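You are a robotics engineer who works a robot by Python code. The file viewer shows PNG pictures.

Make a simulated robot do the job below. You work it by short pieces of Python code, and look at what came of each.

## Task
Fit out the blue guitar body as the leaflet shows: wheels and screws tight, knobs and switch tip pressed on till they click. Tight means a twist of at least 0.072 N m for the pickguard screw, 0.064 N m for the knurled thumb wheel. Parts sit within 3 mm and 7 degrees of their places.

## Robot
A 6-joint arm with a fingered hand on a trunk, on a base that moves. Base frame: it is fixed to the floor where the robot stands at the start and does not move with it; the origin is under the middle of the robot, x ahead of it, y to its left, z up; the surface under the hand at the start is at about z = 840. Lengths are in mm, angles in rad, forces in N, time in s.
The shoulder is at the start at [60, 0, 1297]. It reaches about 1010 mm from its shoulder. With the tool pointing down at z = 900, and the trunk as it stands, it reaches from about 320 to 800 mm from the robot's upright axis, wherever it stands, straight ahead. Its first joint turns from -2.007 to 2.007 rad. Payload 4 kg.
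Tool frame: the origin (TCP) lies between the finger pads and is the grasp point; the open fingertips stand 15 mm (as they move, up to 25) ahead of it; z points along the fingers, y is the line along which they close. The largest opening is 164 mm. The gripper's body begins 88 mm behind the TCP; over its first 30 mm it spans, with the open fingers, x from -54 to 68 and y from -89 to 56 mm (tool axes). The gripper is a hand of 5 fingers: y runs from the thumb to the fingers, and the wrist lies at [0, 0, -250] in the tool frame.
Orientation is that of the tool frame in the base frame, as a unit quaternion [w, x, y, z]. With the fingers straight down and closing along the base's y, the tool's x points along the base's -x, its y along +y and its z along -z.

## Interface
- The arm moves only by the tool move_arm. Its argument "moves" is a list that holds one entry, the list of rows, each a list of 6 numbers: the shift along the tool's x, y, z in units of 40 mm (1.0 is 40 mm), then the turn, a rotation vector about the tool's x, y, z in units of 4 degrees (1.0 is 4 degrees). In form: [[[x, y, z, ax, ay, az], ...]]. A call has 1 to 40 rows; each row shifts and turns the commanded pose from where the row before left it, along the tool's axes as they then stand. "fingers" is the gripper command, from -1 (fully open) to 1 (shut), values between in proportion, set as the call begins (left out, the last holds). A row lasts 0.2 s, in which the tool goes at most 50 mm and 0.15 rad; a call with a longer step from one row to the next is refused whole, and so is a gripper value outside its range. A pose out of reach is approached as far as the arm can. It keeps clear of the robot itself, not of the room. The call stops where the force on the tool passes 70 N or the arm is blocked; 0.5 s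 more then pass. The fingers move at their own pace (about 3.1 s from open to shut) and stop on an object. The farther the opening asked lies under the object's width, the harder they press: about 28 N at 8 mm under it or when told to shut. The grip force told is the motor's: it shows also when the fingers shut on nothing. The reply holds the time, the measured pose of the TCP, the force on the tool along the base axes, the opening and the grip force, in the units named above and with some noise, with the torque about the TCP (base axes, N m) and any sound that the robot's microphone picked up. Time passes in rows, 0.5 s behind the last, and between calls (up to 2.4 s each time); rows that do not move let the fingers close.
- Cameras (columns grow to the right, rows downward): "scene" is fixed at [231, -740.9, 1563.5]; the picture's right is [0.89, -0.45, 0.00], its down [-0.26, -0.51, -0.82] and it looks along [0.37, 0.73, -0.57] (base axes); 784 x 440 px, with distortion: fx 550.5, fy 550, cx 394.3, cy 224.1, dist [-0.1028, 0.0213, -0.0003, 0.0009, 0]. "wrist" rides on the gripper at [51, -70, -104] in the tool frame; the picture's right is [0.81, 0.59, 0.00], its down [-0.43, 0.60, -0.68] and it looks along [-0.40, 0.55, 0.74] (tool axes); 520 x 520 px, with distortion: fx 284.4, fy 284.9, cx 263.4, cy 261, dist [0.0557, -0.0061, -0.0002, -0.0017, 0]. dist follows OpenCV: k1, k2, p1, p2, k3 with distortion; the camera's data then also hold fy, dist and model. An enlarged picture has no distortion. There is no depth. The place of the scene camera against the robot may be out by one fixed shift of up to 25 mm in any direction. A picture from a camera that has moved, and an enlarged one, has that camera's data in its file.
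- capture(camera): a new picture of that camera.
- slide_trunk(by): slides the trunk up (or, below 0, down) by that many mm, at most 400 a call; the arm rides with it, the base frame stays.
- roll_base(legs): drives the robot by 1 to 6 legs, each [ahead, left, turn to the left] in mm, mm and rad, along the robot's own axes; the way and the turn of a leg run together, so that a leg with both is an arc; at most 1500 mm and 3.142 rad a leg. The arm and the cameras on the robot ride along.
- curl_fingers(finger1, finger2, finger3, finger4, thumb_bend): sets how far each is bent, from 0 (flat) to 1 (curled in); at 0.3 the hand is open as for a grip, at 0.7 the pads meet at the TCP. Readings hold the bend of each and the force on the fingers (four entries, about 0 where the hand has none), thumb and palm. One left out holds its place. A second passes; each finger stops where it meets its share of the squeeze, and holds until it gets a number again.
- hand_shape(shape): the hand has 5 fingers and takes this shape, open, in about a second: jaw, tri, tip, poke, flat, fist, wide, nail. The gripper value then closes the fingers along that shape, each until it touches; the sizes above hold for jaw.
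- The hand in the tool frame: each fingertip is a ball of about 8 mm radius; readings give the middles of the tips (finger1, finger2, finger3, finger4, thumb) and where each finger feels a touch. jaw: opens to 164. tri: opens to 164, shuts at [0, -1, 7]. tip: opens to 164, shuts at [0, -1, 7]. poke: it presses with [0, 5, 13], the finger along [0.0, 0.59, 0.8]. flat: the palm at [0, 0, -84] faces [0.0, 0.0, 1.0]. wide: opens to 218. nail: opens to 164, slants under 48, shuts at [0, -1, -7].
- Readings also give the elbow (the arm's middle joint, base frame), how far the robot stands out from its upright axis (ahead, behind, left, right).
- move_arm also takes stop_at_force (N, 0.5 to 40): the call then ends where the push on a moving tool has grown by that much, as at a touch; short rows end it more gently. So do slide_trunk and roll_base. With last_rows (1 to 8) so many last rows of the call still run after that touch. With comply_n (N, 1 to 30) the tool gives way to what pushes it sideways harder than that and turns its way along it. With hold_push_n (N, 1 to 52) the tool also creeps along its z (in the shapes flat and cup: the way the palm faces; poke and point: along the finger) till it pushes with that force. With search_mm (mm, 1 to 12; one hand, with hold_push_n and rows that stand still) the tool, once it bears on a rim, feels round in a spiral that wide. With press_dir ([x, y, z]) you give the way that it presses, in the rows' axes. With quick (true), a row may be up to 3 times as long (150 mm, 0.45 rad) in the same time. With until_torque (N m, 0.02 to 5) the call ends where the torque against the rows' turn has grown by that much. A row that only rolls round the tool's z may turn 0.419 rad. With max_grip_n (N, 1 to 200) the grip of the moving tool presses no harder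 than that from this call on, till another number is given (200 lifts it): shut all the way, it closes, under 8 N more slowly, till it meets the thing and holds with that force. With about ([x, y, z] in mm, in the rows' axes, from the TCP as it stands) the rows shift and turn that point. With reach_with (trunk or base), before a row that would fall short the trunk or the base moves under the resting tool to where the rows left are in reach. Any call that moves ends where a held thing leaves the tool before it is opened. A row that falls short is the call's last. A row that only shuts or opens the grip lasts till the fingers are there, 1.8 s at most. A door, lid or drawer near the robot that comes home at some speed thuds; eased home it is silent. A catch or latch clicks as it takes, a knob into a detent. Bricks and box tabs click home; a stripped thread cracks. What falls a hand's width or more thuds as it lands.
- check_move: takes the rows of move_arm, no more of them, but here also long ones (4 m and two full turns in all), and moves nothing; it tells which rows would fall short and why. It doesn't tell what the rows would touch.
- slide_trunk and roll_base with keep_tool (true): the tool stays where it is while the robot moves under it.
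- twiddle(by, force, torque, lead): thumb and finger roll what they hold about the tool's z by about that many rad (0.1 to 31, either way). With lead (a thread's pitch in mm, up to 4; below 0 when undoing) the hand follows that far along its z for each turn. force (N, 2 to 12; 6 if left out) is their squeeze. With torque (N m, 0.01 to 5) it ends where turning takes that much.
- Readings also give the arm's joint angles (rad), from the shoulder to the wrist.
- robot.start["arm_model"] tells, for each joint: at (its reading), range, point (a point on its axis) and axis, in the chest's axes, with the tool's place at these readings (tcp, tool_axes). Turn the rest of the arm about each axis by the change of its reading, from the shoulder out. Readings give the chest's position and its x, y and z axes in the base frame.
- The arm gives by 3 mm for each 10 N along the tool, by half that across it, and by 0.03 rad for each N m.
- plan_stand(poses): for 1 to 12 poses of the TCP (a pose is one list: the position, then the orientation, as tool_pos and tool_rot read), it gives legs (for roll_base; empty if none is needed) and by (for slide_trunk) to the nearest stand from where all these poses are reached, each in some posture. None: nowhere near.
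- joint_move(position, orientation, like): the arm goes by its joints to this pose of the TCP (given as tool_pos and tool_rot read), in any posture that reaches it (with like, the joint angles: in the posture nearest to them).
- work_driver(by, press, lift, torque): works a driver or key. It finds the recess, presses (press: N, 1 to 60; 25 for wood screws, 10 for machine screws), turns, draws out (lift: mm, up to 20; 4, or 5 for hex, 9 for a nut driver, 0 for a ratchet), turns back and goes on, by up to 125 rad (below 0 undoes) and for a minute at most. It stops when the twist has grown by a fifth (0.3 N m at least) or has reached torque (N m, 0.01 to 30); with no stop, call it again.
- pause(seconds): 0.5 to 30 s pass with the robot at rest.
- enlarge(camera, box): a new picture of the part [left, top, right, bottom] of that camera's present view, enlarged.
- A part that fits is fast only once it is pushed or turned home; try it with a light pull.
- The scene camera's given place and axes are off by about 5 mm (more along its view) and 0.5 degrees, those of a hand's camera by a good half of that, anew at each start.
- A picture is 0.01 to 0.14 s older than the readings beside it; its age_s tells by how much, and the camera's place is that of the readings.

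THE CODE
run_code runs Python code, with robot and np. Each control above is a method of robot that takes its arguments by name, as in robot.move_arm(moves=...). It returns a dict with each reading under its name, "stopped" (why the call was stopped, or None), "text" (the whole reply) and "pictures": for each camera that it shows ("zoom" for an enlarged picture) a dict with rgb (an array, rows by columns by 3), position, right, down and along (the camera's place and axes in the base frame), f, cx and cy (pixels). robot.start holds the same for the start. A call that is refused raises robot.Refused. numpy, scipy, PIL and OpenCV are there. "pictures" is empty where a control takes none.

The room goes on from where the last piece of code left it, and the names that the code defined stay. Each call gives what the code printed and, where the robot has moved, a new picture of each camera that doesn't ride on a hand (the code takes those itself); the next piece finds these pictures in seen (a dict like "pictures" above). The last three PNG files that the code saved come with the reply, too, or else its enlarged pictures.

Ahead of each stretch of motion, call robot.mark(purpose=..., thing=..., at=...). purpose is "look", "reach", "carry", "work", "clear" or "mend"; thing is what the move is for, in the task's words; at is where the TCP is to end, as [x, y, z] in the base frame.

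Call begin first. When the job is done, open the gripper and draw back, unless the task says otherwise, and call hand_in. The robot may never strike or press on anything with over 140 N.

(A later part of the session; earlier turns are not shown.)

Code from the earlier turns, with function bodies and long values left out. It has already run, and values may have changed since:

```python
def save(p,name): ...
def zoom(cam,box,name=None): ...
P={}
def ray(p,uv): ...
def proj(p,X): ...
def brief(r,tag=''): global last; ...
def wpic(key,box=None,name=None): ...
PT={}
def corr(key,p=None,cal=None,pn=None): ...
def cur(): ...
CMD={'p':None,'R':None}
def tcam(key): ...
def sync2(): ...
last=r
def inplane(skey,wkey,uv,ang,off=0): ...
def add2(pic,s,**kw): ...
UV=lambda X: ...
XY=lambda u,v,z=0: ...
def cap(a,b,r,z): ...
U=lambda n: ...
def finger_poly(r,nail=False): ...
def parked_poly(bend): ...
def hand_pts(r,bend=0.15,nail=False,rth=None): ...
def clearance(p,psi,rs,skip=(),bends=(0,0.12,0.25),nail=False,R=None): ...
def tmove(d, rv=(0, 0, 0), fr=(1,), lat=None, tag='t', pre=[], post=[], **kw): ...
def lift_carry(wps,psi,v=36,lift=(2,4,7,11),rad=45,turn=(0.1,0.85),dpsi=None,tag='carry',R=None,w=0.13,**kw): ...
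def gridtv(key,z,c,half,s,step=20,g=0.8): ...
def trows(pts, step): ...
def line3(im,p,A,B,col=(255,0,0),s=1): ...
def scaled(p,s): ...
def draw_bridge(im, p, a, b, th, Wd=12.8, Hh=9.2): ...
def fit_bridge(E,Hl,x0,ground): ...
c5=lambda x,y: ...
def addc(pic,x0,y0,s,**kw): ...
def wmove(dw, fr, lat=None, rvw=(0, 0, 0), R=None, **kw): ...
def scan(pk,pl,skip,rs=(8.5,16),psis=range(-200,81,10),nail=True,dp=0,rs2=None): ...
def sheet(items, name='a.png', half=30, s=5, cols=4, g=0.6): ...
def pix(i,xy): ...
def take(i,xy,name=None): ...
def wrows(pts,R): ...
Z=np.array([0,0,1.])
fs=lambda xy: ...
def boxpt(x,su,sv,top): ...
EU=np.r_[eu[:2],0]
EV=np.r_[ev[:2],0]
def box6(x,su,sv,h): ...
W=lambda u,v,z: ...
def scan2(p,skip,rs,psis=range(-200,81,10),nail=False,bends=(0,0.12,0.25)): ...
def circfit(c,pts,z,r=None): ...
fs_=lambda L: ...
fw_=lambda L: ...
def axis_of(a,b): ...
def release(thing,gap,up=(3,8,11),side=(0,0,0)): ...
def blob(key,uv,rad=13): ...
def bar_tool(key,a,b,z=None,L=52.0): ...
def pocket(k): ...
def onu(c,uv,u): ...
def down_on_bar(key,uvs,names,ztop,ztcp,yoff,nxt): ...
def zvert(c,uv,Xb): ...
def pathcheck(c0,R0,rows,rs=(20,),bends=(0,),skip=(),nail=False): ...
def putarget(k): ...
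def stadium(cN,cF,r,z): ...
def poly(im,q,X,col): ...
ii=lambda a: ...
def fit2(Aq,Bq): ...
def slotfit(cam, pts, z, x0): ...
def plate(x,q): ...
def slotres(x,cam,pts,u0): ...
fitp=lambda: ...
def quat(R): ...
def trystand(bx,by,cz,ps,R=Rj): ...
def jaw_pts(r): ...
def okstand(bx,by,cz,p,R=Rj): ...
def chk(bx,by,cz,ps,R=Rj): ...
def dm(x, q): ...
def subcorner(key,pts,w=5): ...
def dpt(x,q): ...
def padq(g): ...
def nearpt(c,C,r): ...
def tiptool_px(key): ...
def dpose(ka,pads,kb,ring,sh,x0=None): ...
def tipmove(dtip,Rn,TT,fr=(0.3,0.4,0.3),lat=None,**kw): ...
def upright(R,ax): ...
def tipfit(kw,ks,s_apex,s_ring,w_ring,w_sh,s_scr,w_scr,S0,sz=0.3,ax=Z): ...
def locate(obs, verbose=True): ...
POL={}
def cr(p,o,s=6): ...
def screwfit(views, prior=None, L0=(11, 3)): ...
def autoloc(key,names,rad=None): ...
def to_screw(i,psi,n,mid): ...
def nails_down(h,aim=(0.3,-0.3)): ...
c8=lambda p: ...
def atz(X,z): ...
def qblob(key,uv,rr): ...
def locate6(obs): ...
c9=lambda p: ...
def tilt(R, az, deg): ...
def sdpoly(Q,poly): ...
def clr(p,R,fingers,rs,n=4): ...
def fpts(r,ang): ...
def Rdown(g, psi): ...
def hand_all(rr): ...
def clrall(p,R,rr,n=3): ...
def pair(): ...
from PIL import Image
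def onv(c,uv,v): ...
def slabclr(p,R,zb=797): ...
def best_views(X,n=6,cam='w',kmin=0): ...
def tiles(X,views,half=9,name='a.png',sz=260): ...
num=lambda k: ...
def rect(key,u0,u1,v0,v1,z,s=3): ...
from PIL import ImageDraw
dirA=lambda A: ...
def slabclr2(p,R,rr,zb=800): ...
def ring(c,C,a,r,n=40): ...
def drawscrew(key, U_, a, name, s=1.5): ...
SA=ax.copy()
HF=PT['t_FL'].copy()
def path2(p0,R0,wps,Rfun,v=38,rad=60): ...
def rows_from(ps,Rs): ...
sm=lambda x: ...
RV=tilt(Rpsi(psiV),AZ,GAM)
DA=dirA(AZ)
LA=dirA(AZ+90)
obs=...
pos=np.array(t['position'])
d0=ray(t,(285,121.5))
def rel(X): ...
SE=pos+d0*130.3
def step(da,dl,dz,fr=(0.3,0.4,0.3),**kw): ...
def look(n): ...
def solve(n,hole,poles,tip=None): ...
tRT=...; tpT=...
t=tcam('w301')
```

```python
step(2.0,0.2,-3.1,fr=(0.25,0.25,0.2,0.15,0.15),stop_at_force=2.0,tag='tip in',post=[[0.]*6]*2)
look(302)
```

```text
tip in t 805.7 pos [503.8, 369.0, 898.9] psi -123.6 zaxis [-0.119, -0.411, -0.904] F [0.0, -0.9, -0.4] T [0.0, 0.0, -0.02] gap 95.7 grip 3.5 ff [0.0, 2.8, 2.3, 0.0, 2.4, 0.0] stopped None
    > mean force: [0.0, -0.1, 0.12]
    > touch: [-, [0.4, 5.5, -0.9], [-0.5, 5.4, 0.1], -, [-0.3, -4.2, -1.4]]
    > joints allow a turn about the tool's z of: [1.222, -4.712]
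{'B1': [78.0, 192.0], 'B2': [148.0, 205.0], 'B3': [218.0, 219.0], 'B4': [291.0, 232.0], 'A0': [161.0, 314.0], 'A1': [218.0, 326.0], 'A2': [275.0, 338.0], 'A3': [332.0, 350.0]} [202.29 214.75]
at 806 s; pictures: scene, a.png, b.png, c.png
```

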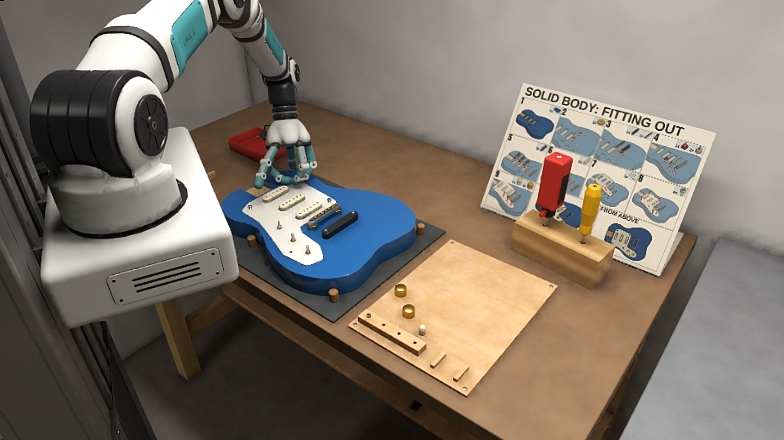

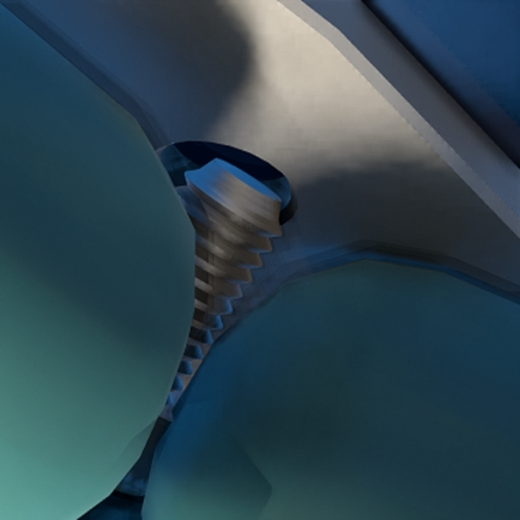

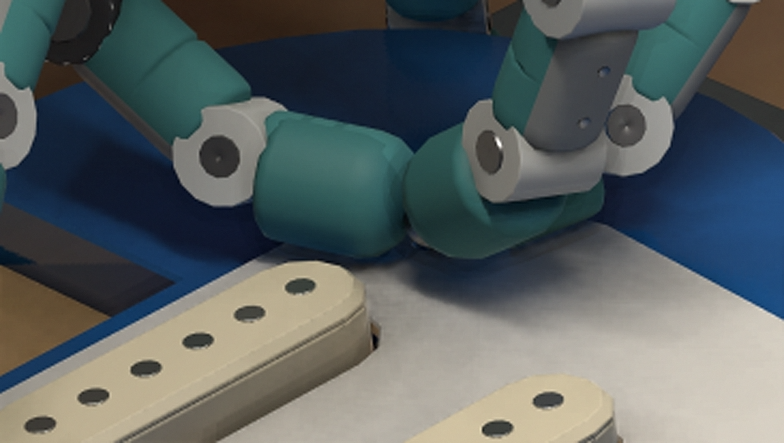

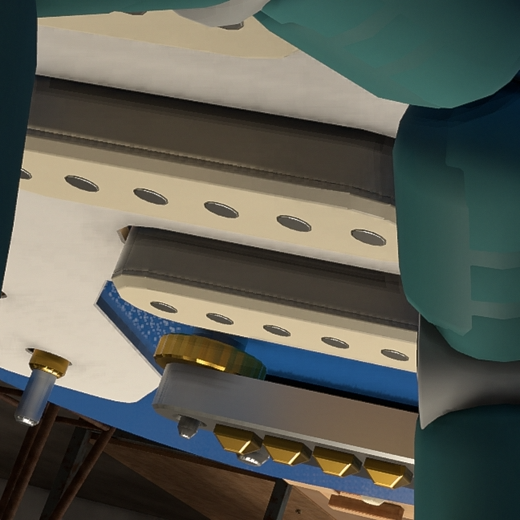

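```python
tpT,tRT=solve(302,(224,186),dict(B1=(81,184),B2=(150,197),B3=(221,210),B4=(294,224),B5=(368,238),A0=(163,307),A1=(219,319),A2=(276,331),A3=(335,343),A4=(395,355)))
print([np.round(proj(corr('w302_p'),POL[k])) for k in('B5','A4')])
```

```text
true TCP [120.04 611.73 896.63] shift [-0.57 -1.7   0.57 -0.71 -0.09  2.64] res 0.42
tip end rel hole (along,lat,up) [ 0.97  0.65 -0.2 ] head [-7.61  0.62  8.18] TCP [-8.37  0.03  5.33]
[array([366., 247.]), array([392., 362.])]
at 806 s; pictures: none, as the robot has not moved
```

```python
step(-0.1,-0.7,-1.1,fr=(0.35,0.35,0.3),stop_at_force=1.8,tag='tip in',post=[[0.]*6]*3)
look(303)
```

```text
tip in t 807.1 pos [503.7, 370.1, 897.4] psi -123.6 zaxis [-0.119, -0.411, -0.904] F [0.3, 0.1, 0.5] T [-0.02, -0.01, 0.02] gap 99.8 grip 2.4 ff [0.0, 2.2, 1.2, 0.1, 1.3, 0.0] stopped None
    > mean force: [0.55, 0.05, 0.42]
    > touch: [-, [1.9, 5.4, -1.6], [0.7, 4.8, -3.3], -, [-0.7, -3.3, -0.8]]
    > joints allow a turn about the tool's z of: [1.222, -4.712]
{'B1': [80.0, 192.0], 'B2': [150.0, 205.0], 'B3': [220.0, 219.0], 'B4': [293.0, 232.0], 'A0': [163.0, 314.0], 'A1': [219.0, 325.0], 'A2': [277.0, 337.0], 'A3': [334.0, 349.0]} [205.33 216.13]
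at 807 s; pictures: scene, a.png, b.png, c.png
```

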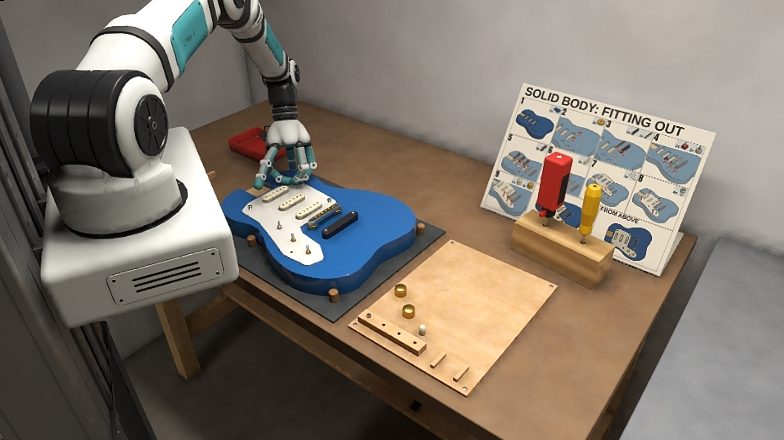

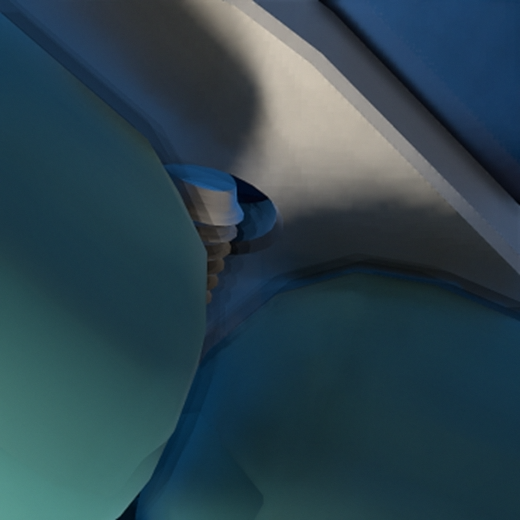

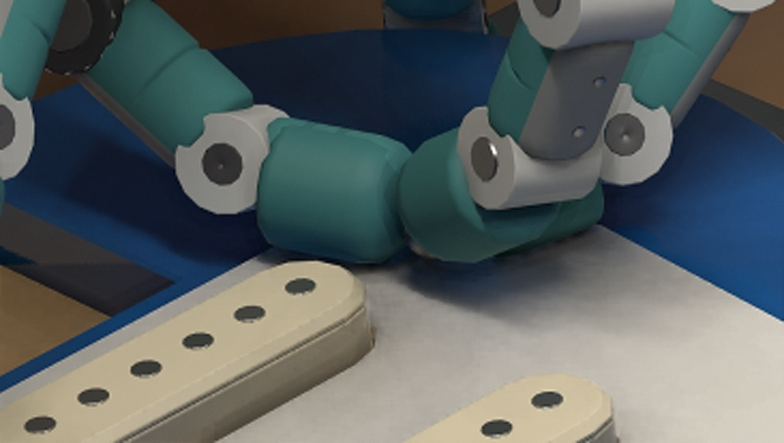

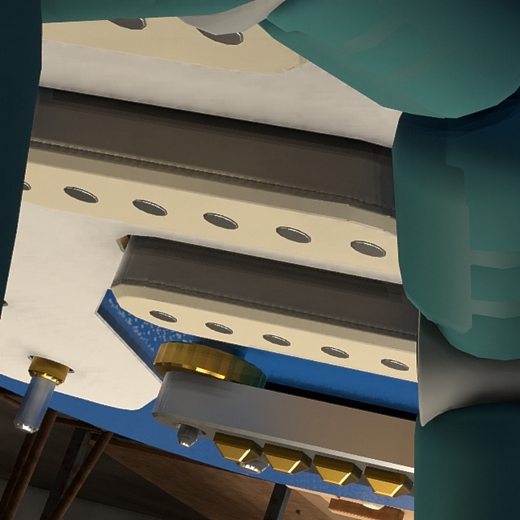

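```python
wpic('w303_b',(254,222,284,252))
im=Image.fromarray(P['w303_b']['rgb']).resize((1040,1040),Image.LANCZOS);im=Image.fromarray(np.clip((np.array(im)/255.)**0.55*255,0,255).astype(np.uint8));im.save('a.png')
P['s303_b']=zoom('scene',(284,180,296,187))
im=Image.fromarray(P['s303_b']['rgb'][170:330,330:490]).resize((800,800),Image.LANCZOS);im=Image.fromarray(np.clip((np.array(im)/255.)**0.55*255,0,255).astype(np.uint8));im.save('b.png')
print(last['fingertips'],last['bend'],P['w303_b']['f'],P['s303_b']['f'])
tpT,tRT=solve(303,(205,208),dict(B1=(81,194),B2=(150,207),B3=(221,221),B4=(294,235),B5=(368,248),A0=(163,316),A1=(219,328),A2=(276,340),A3=(335,352),A4=(395,365)))
print(proj(corr('s303_b'),HF))
```

```text
[[111.4, -35.4, -10.2], [6.6, 8.4, -7.7], [-5.3, 7.1, -8.2], [-107.6, -36.2, -8.8], [0.2, -8.2, -8.9]] [0.02, 0.74, 0.74, 0.1, 0.94] 4680.9 8121.7
true TCP [121.06 612.44 895.98] shift [ 0.43 -0.8   0.4   3.84 -0.57 -2.81] res 0.29
tip end rel hole (along,lat,up) [ 2.22  0.56 -0.82] head [-6.39  0.47  7.54] TCP [-7.13 -0.11  4.68]
[427.73 231.03]
at 807 s; pictures: a.png, b.png
```

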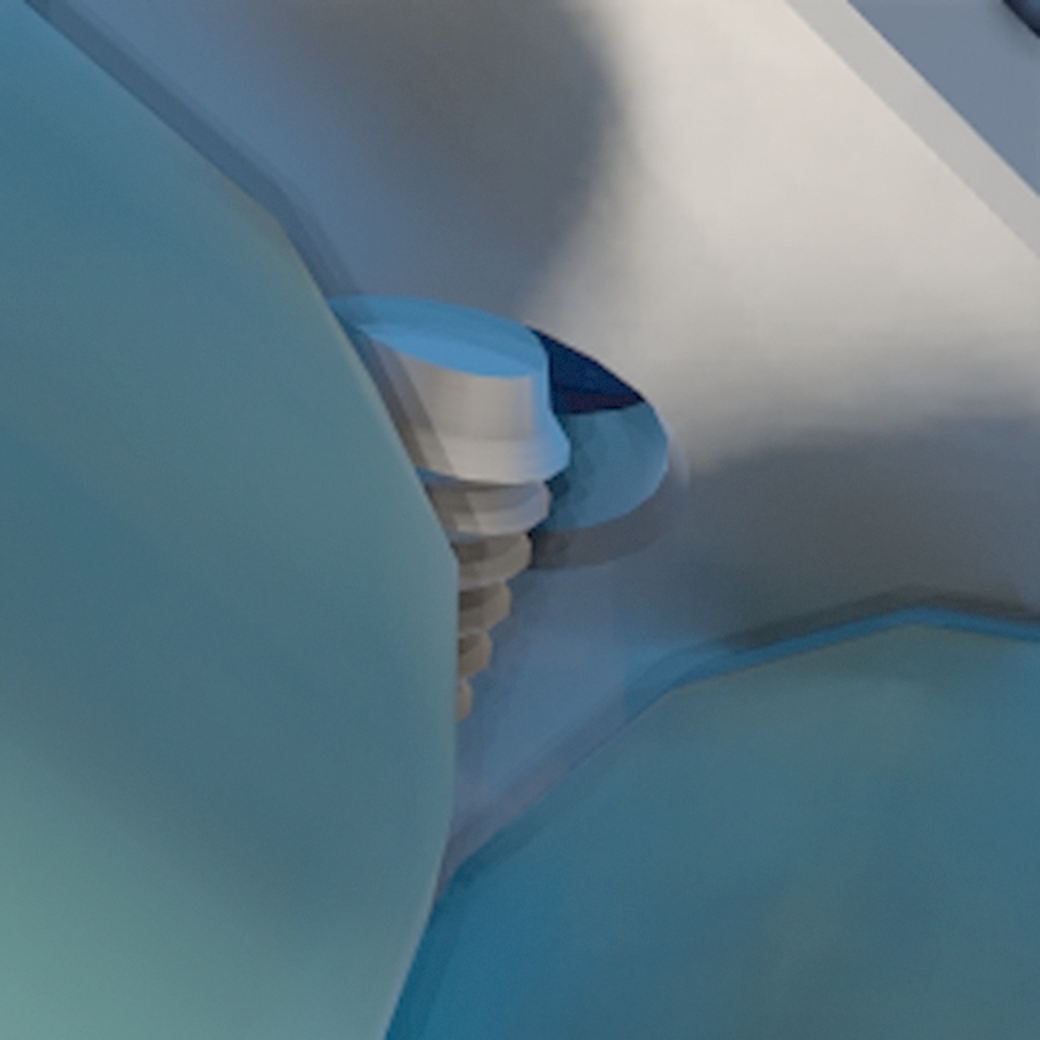

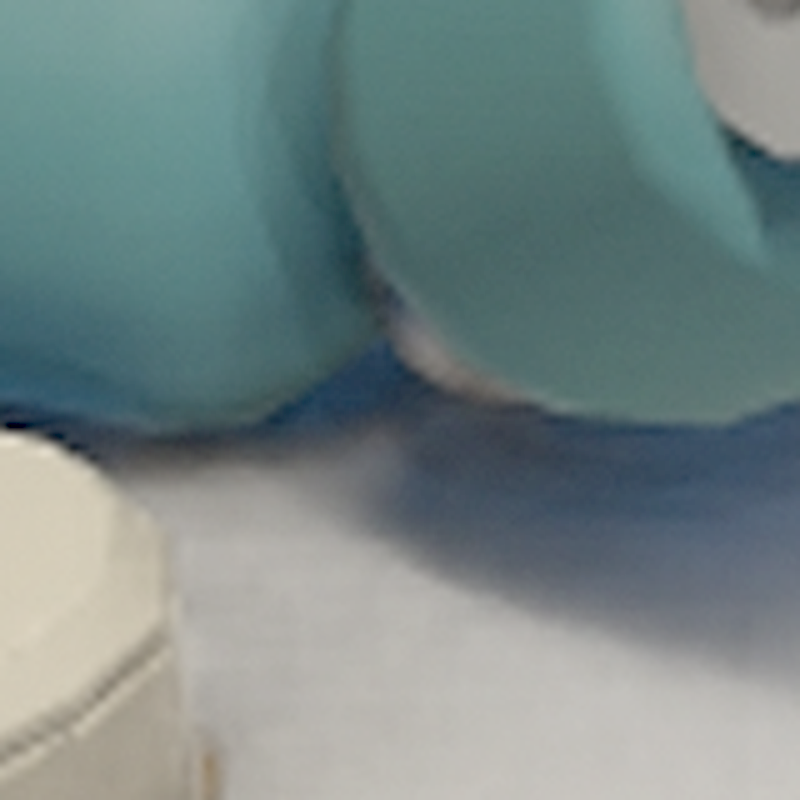

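```python
def axis_from(key,cen,dirn,aspect,s=2):
    t=tcam(key);pos=np.array(t['position']);cen=np.array(cen,float)
    d0=ray(t,cen/s-0.25);d1=ray(t,(cen+np.array(dirn))/s-0.25);e=-(d1-d0*(d1@d0));e/=np.linalg.norm(e);b=np.arcsin(aspect)
    return pos,d0,e*np.cos(b)-d0*np.sin(b)
pos,d0,ax2=axis_from('w303_b',(436,337),(-100,250),0.3)
aw=tRT@ax2;print('tool droop %.1f yaw %.1f'%(np.degrees(np.arcsin(ax2[2])),np.degrees(np.arctan2(ax2[1],ax2[0]))),'world az %.1f elev %.1f'%(np.degrees(np.arctan2(aw@EV,aw@EU)),np.degrees(np.arcsin(-aw[2]))))
for D in(129,130,131,132,133):
    E_=pos+d0*D;print(D,'tool end',E_,'head',E_-12*ax2,'rel end',rel(tpT+tRT@E_),'head',rel(tpT+tRT@(E_-12*ax2)))
print('wrist ray in hole frame',rel(HF+tRT@d0))
# overlay the hole and the screw
def overlay(key,tpT,tRT,E_,a,name,s=2,g=0.55):
    t=tcam(key);im=Image.fromarray(np.clip((P[key]['rgb']/255.)**g*255,0,255).astype(np.uint8));im=im.resize((int(im.width*s),int(im.height*s)),Image.LANCZOS);d=ImageDraw.Draw(im)
    for tt,r_ in((0,1.7),(-1.1,2.45),(-9.9,4.5)): d.line([tuple(q*s) for q in ring(t,E_+a*tt,a,r_)+0.5],fill=(255,0,0))
    zt=tRT.T@Z
    for dz,r_ in((0,3.4),(-0.4,3.0),(-2.5,3.0)): d.line([tuple(q*s) for q in ring(t,tRT.T@(HF+dz*Z-tpT),zt,r_)+0.5],fill=(0,255,0))
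    im.save(name)
overlay('w303_b',tpT,tRT,pos+d0*131,ax2,'a.png')
```

```text
tool droop 16.5 yaw -32.6 world az 24.5 elev 40.8
129 tool end [ 9.26 -4.79  0.09] head [-0.43  1.4  -3.32] rel end [ 2.17 -1.67  0.21] head [-6.5   1.05  8.06]
130 tool end [ 8.92 -4.31  0.89] head [-0.78  1.89 -2.52] rel end [ 1.39 -1.32 -0.31] head [-7.27  1.41  7.53]
131 tool end [ 8.57 -3.82  1.7 ] head [-1.12  2.37 -1.71] rel end [ 0.61 -0.96 -0.83] head [-8.05  1.76  7.01]
132 tool end [ 8.23 -3.34  2.5 ] head [-1.46  2.86 -0.91] rel end [-0.16 -0.61 -1.35] head [-8.83  2.11  6.49]
133 tool end [ 7.89 -2.85  3.31] head [-1.81  3.34 -0.11] rel end [-0.94 -0.26 -1.88] head [-9.6   2.47  5.97]
wrist ray in hole frame [-0.78  0.35 -0.52]
at 807 s; pictures: a.png
```

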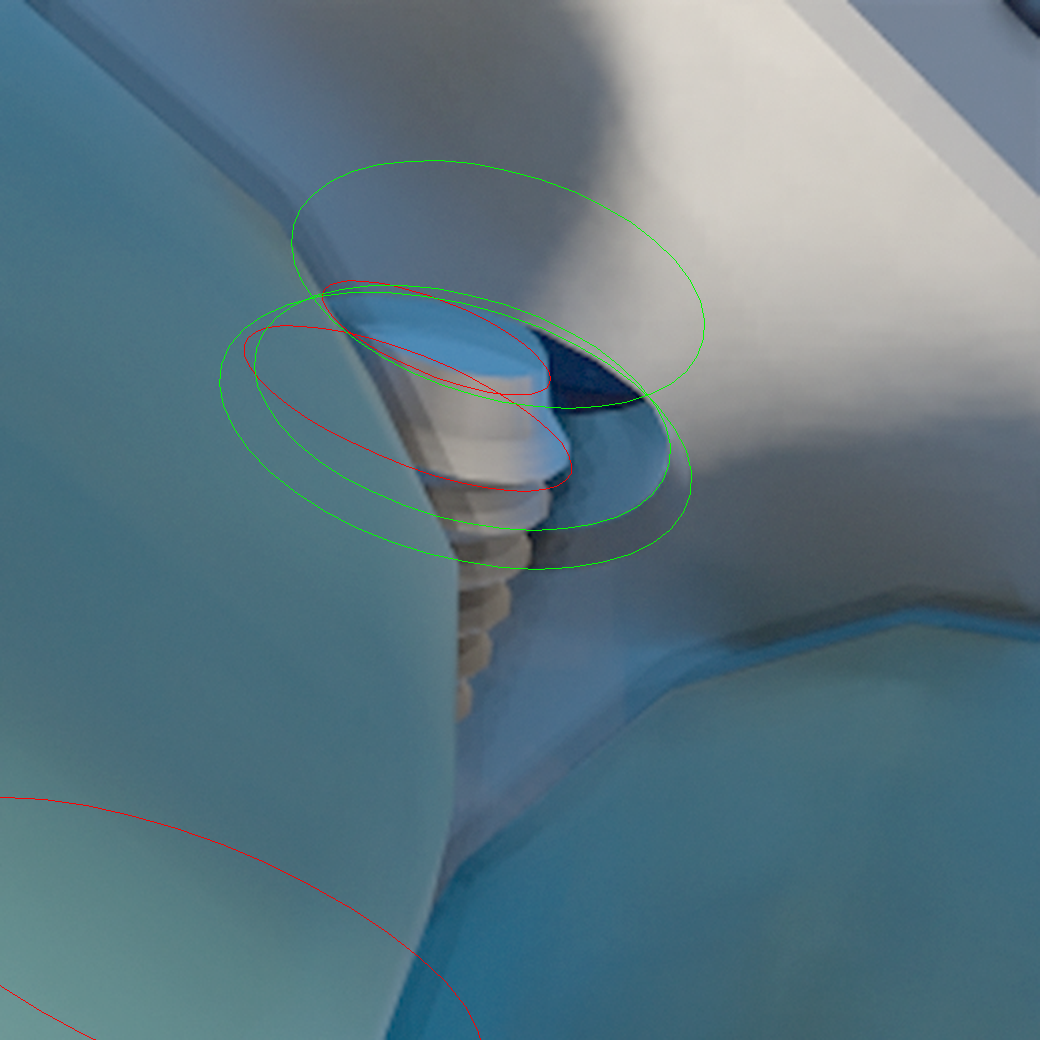

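```python
robot.mark(purpose='carry',thing='pickguard screw',at=[float(a) for a in tpT+7*DA+2*Z])
step(1.9,-0.6,1.6,fr=(0.25,0.25,0.25,0.25),stop_at_force=3.0,tag='vault 1',post=[[0.]*6]*2)
def look2(n):
    wpic('w%d'%n,(248,215,296,263));wpic('w%d_p'%n,(160,255,260,335),'c.png');P['s%d'%n]=zoom('scene',(284,180,296,187));wpic('w%d_b'%n,(240,212,280,252))
    im=Image.fromarray(P['w%d_b'%n]['rgb']).resize((1040,1040),Image.LANCZOS);Image.fromarray(np.clip((np.array(im)/255.)**0.55*255,0,255).astype(np.uint8)).save('a.png')
    im=Image.fromarray(P['s%d'%n]['rgb'][140:330,320:510]).resize((760,760),Image.LANCZOS);Image.fromarray(np.clip((np.array(im)/255.)**0.55*255,0,255).astype(np.uint8)).save('b.png')
    print(last['fingertips'],proj(corr('w%d_b'%n),HF)*2)
look2(304)
```

```text
vault 1 t 808.5 pos [505.2, 370.3, 898.6] psi -123.6 zaxis [-0.119, -0.411, -0.904] F [0.2, 0.4, 0.7] T [-0.01, 0.01, 0.0] gap 99.8 grip 1.0 ff [0.0, 2.0, 0.0, 0.0, 1.0, 0.1] stopped None
    > mean force: [-0.24, 0.18, 0.38]
    > touch: [-, [1.6, 6.0, -0.8], -, -, [-1.9, -2.9, -2.2]]
    > joints allow a turn about the tool's z of: [1.222, -4.712]
[[111.4, -35.4, -10.2], [5.0, 8.3, -6.1], [-5.6, 6.6, -7.7], [-107.6, -36.2, -8.8], [0.2, -8.2, -8.9]] [648.86 503.82]
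at 809 s; pictures: scene, c.png, a.png, b.png
```

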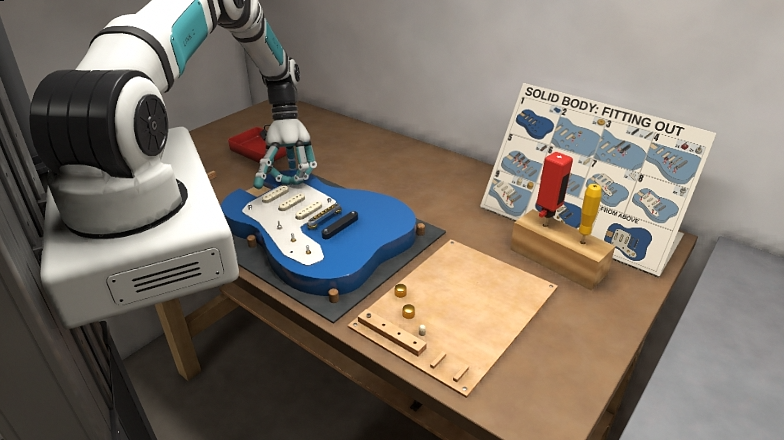

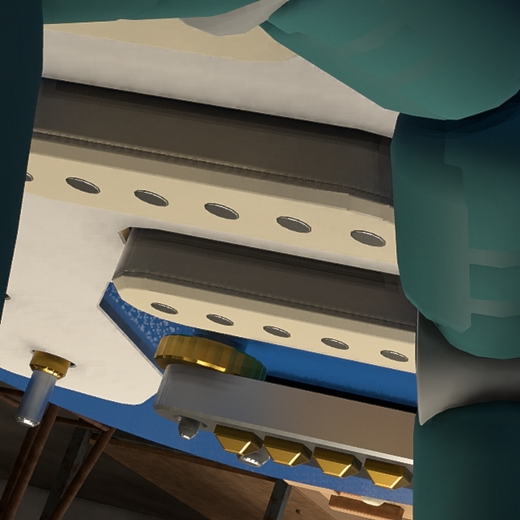

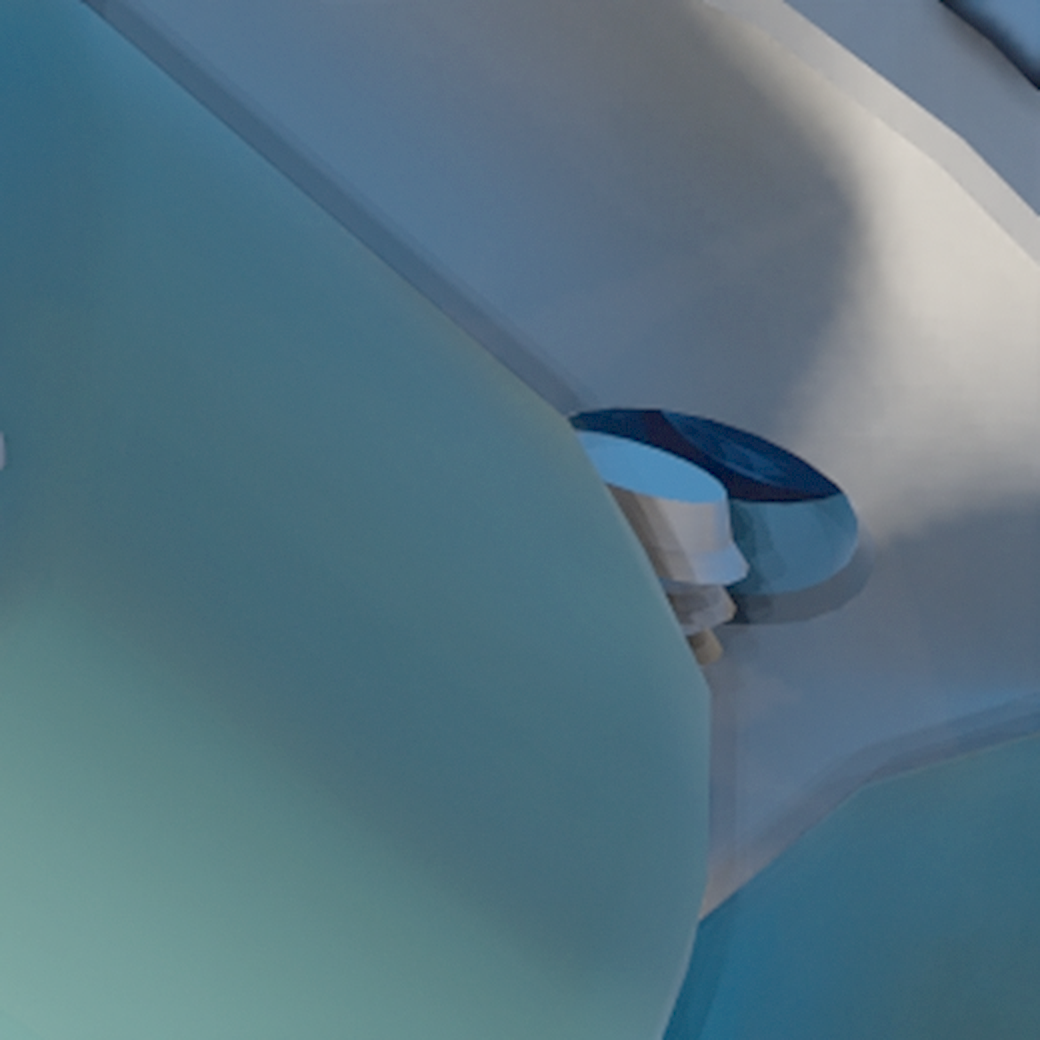

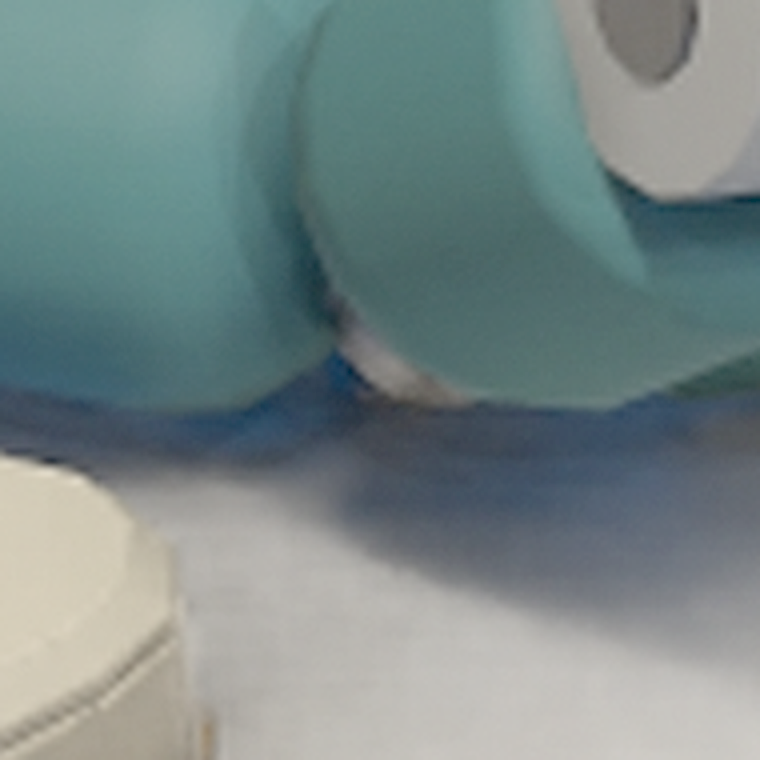

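```python
def solve_b(n,hole2x,poles):
    obs=[('w%d_b'%n,np.array(hole2x)/2-0.25,HF)]*4+[('w%d_p'%n,uv,POL[k]) for k,uv in poles.items()]
    tpT,tRT=locate6(obs);print('TCP',rel(tpT));return tpT,tRT
tpT,tRT=solve_b(304,(700,513),dict(B1=(82,186),B2=(151,199),B3=(222,212),B4=(294,225),B5=(368,238),A0=(164,309),A1=(220,320),A2=(277,332),A3=(335,344),A4=(395,356)))
def report(key,cen,dirn,asp,Ds=(128,129,130,131,132)):
    pos,d0,ax2=axis_from(key,cen,dirn,asp)
    aw=tRT@ax2;print('tool droop %.1f yaw %.1f'%(np.degrees(np.arcsin(ax2[2])),np.degrees(np.arctan2(ax2[1],ax2[0]))),'world az %.1f elev %.1f'%(np.degrees(np.arctan2(aw@EV,aw@EU)),np.degrees(np.arcsin(-aw[2]))))
    for D in Ds:
        E_=pos+d0*D;print(D,'tool end',E_,'head',E_-12*ax2,'rel end',rel(tpT+tRT@E_),'head',rel(tpT+tRT@(E_-12*ax2)))
    return pos,d0,ax2
pos,d0,ax2=report('w304_b',(641,465),(-130,430),0.33)
overlay('w304_b',tpT,tRT,pos+d0*130.5,ax2,'a.png')
```

```text
true TCP [121.2  612.84 897.38] shift [-0.38 -1.36 -0.02  4.7  -1.03 -4.42] res 0.28
TCP [-6.76  0.09  6.08]
tool droop 15.5 yaw -37.6 world az 18.5 elev 39.1
128 tool end [ 9.27 -6.19 -0.32] head [ 0.12  0.87 -3.53] rel end [ 3.12 -2.79  1.79] head [-5.42  0.93  9.36]
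129 tool end [ 8.92 -5.71  0.49] head [-0.23  1.35 -2.72] rel end [ 2.34 -2.44  1.27] head [-6.2   1.27  8.83]
130 tool end [ 8.58 -5.23  1.3 ] head [-0.58  1.83 -1.91] rel end [ 1.56 -2.1   0.74] head [-6.98  1.62  8.31]
131 tool end [ 8.23 -4.76  2.11] head [-0.93  2.31 -1.1 ] rel end [ 0.79 -1.75  0.22] head [-7.75  1.97  7.78]
132 tool end [ 7.88 -4.28  2.91] head [-1.27  2.78 -0.3 ] rel end [ 0.01 -1.4  -0.31] head [-8.53  2.31  7.26]
at 809 s; pictures: a.png
```

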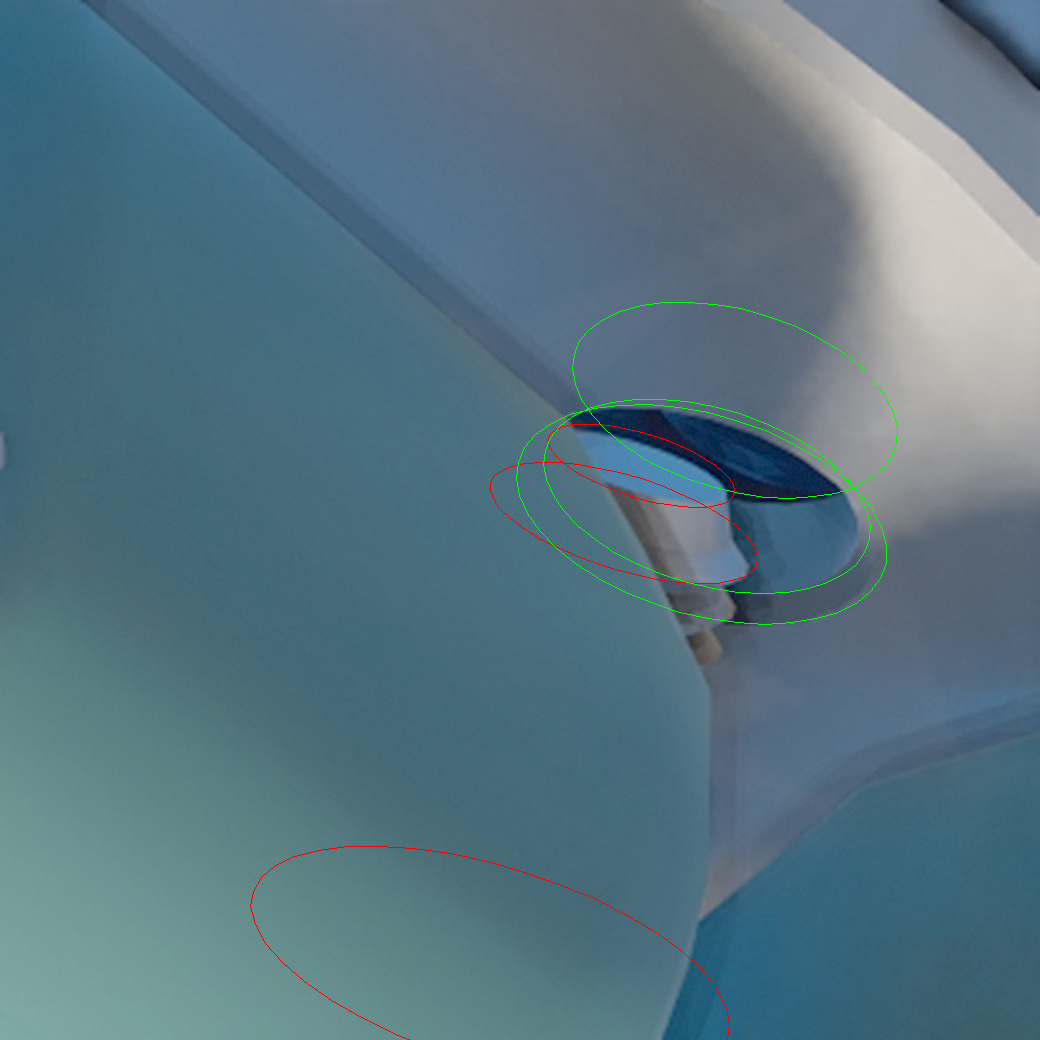

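```python
step(-0.5,1.1,-1.3,fr=(0.35,0.35,0.3),stop_at_force=2.0,tag='reseat',post=[[0.]*6]*3)
look2(305)
```

```text
reseat t 809.9 pos [505.5, 368.9, 898.1] psi -123.6 zaxis [-0.119, -0.411, -0.904] F [0.9, -0.1, 0.3] T [-0.01, 0.02, 0.04] gap 99.8 grip 1.8 ff [0.0, 0.0, 1.7, 0.0, 1.1, 0.0] stopped None
    > mean force: [0.35, -0.13, 0.3]
    > touch: [-, -, [0.2, 3.9, -2.5], -, [-2.6, -3.5, -3.3]]
    > joints allow a turn about the tool's z of: [1.222, -4.712]
[[111.4, -35.4, -10.2], [5.0, 8.3, -6.1], [-5.6, 6.6, -7.7], [-107.6, -36.2, -8.8], [0.2, -8.2, -8.9]] [654.01 542.74]
at 810 s; pictures: scene, c.png, a.png, b.png
```

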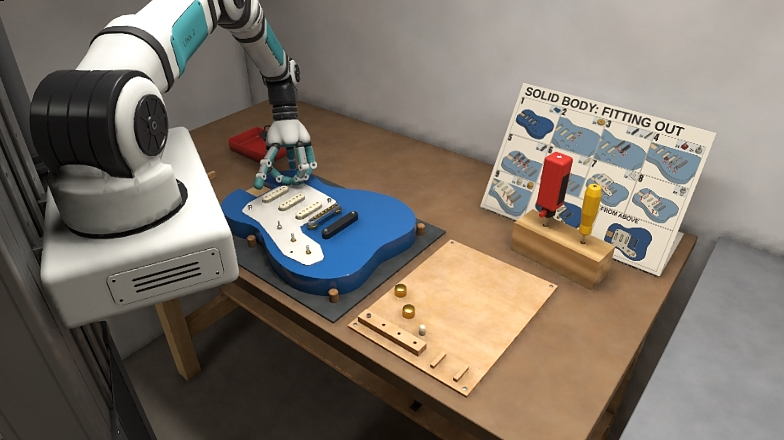

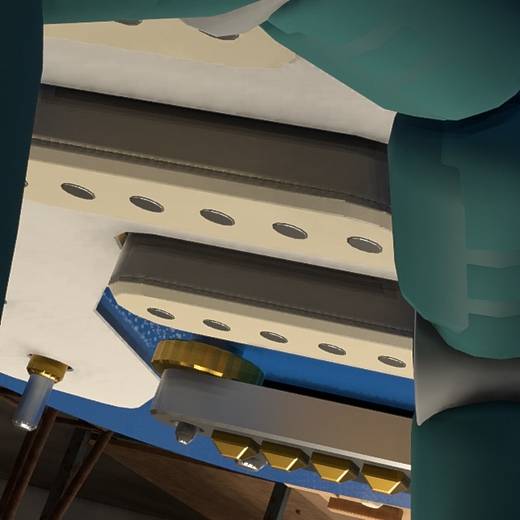

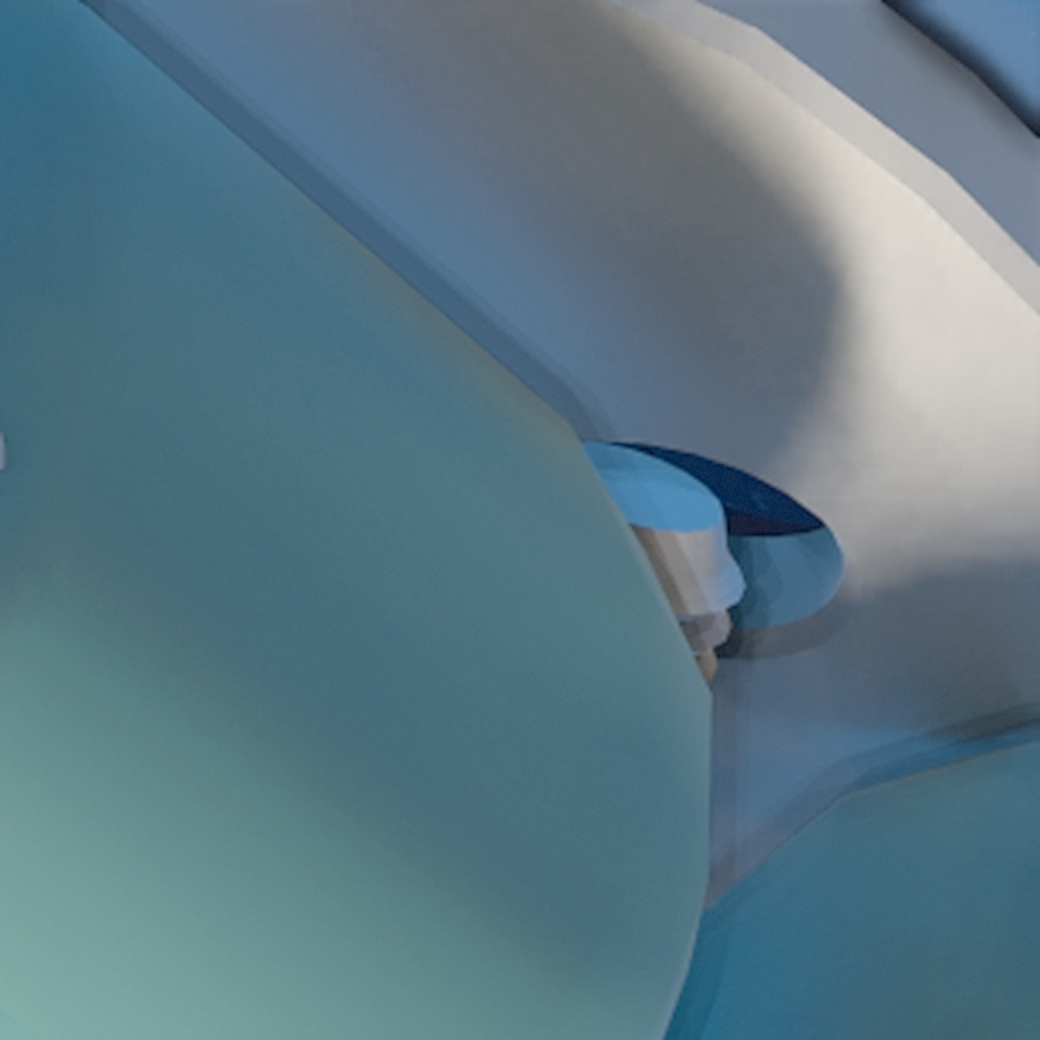

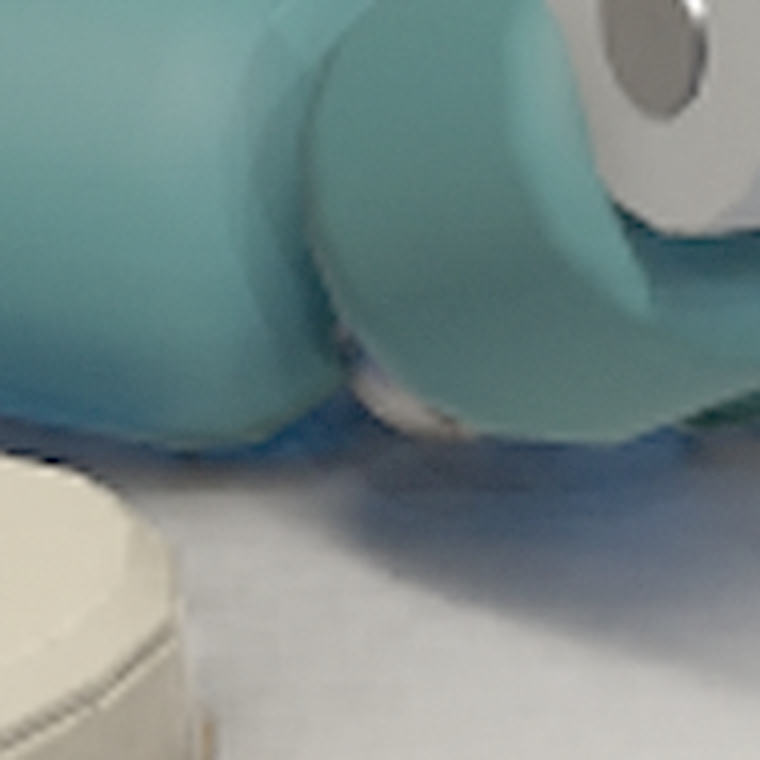

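```python
tpT,tRT=solve_b(305,(684,548),dict(B1=(78,191),B2=(147,204),B3=(218,217),B4=(290,231),B5=(365,244),A0=(160,313),A1=(216,325),A2=(273,337),A3=(332,349),A4=(392,361)))
pos,d0,ax2=report('w305_b',(637,487),(-140,400),0.44)
overlay('w305_b',tpT,tRT,pos+d0*130,ax2,'a.png')
```

```text
true TCP [120.38 612.69 896.12] shift [-0.28  0.    0.41  2.49 -1.03 -3.37] res 0.32
TCP [-7.47  0.53  4.82]
tool droop 8.5 yaw -36.6 world az 21.0 elev 32.4
128 tool end [ 9.04 -5.98 -0.54] head [-0.49  1.1  -2.32] rel end [ 2.24 -2.24  0.84] head [-7.22  1.4   7.27]
129 tool end [ 8.69 -5.5   0.27] head [-0.83  1.58 -1.52] rel end [ 1.46 -1.89  0.32] head [-8.    1.74  6.75]
130 tool end [ 8.34 -5.02  1.07] head [-1.18  2.06 -0.71] rel end [ 0.68 -1.55 -0.21] head [-8.78  2.09  6.23]
131 tool end [ 7.99 -4.55  1.88] head [-1.53  2.53  0.09] rel end [-0.1  -1.2  -0.73] head [-9.56  2.44  5.71]
132 tool end [ 7.64 -4.07  2.68] head [-1.88  3.01  0.9 ] rel end [-0.88 -0.85 -1.25] head [-10.34   2.78   5.18]
at 810 s; pictures: a.png
```

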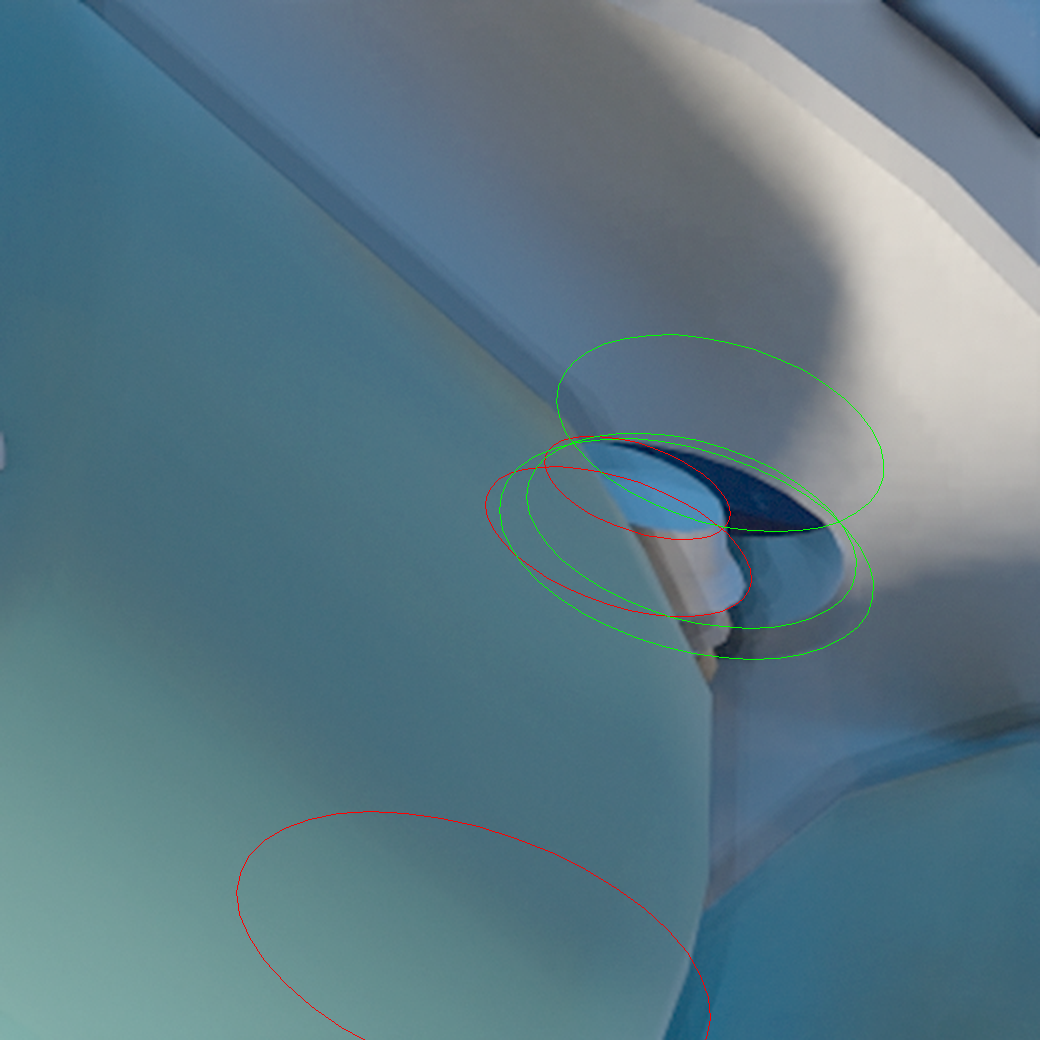

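```python
def steps(pts,az,**kw):
    R0=cur()[1];d=dirA(az);l=dirA(az+90);CMD['p']=None;tag=kw.pop('tag','steps')
    return brief(robot.move_arm(moves=[wrows([p[0]*d+p[1]*Z+(p[2] if len(p)>2 else 0)*l for p in pts],R0)+[[0.]*6]*kw.pop('still',2)],**kw),tag)
steps([(0.8,0.1),(1.6,0.5),(2.3,1.0),(2.9,1.6),(3.5,2.2)],28,stop_at_force=3.5,tag='vault 2')
look2(306)
```

```text
vault 2 t 811.8 pos [505.1, 374.1, 899.9] psi -123.6 zaxis [-0.119, -0.411, -0.904] F [0.8, -0.5, 0.3] T [-0.01, -0.01, 0.01] gap 99.9 grip 0.7 ff [0.1, 0.1, 0.0, 0.1, 0.7, 0.0] stopped stopped in row 7: the held thing left the tool; the commanded pose is now the measured one
    > mean force: [0.11, -0.02, 1.26]
    > touch: [-, -, -, -, [-3.1, -2.5, -2.1]]
    > joints allow a turn about the tool's z of: [1.222, -4.712]
    > stopped in row 7: the held thing left the tool; the commanded pose is now the measured one
[[111.4, -35.4, -10.2], [5.0, 8.3, -6.1], [-5.6, 6.6, -7.7], [-107.6, -36.2, -8.8], [0.2, -8.2, -8.9]] [596.86 514.32]
at 812 s; pictures: scene, c.png, a.png, b.png
```

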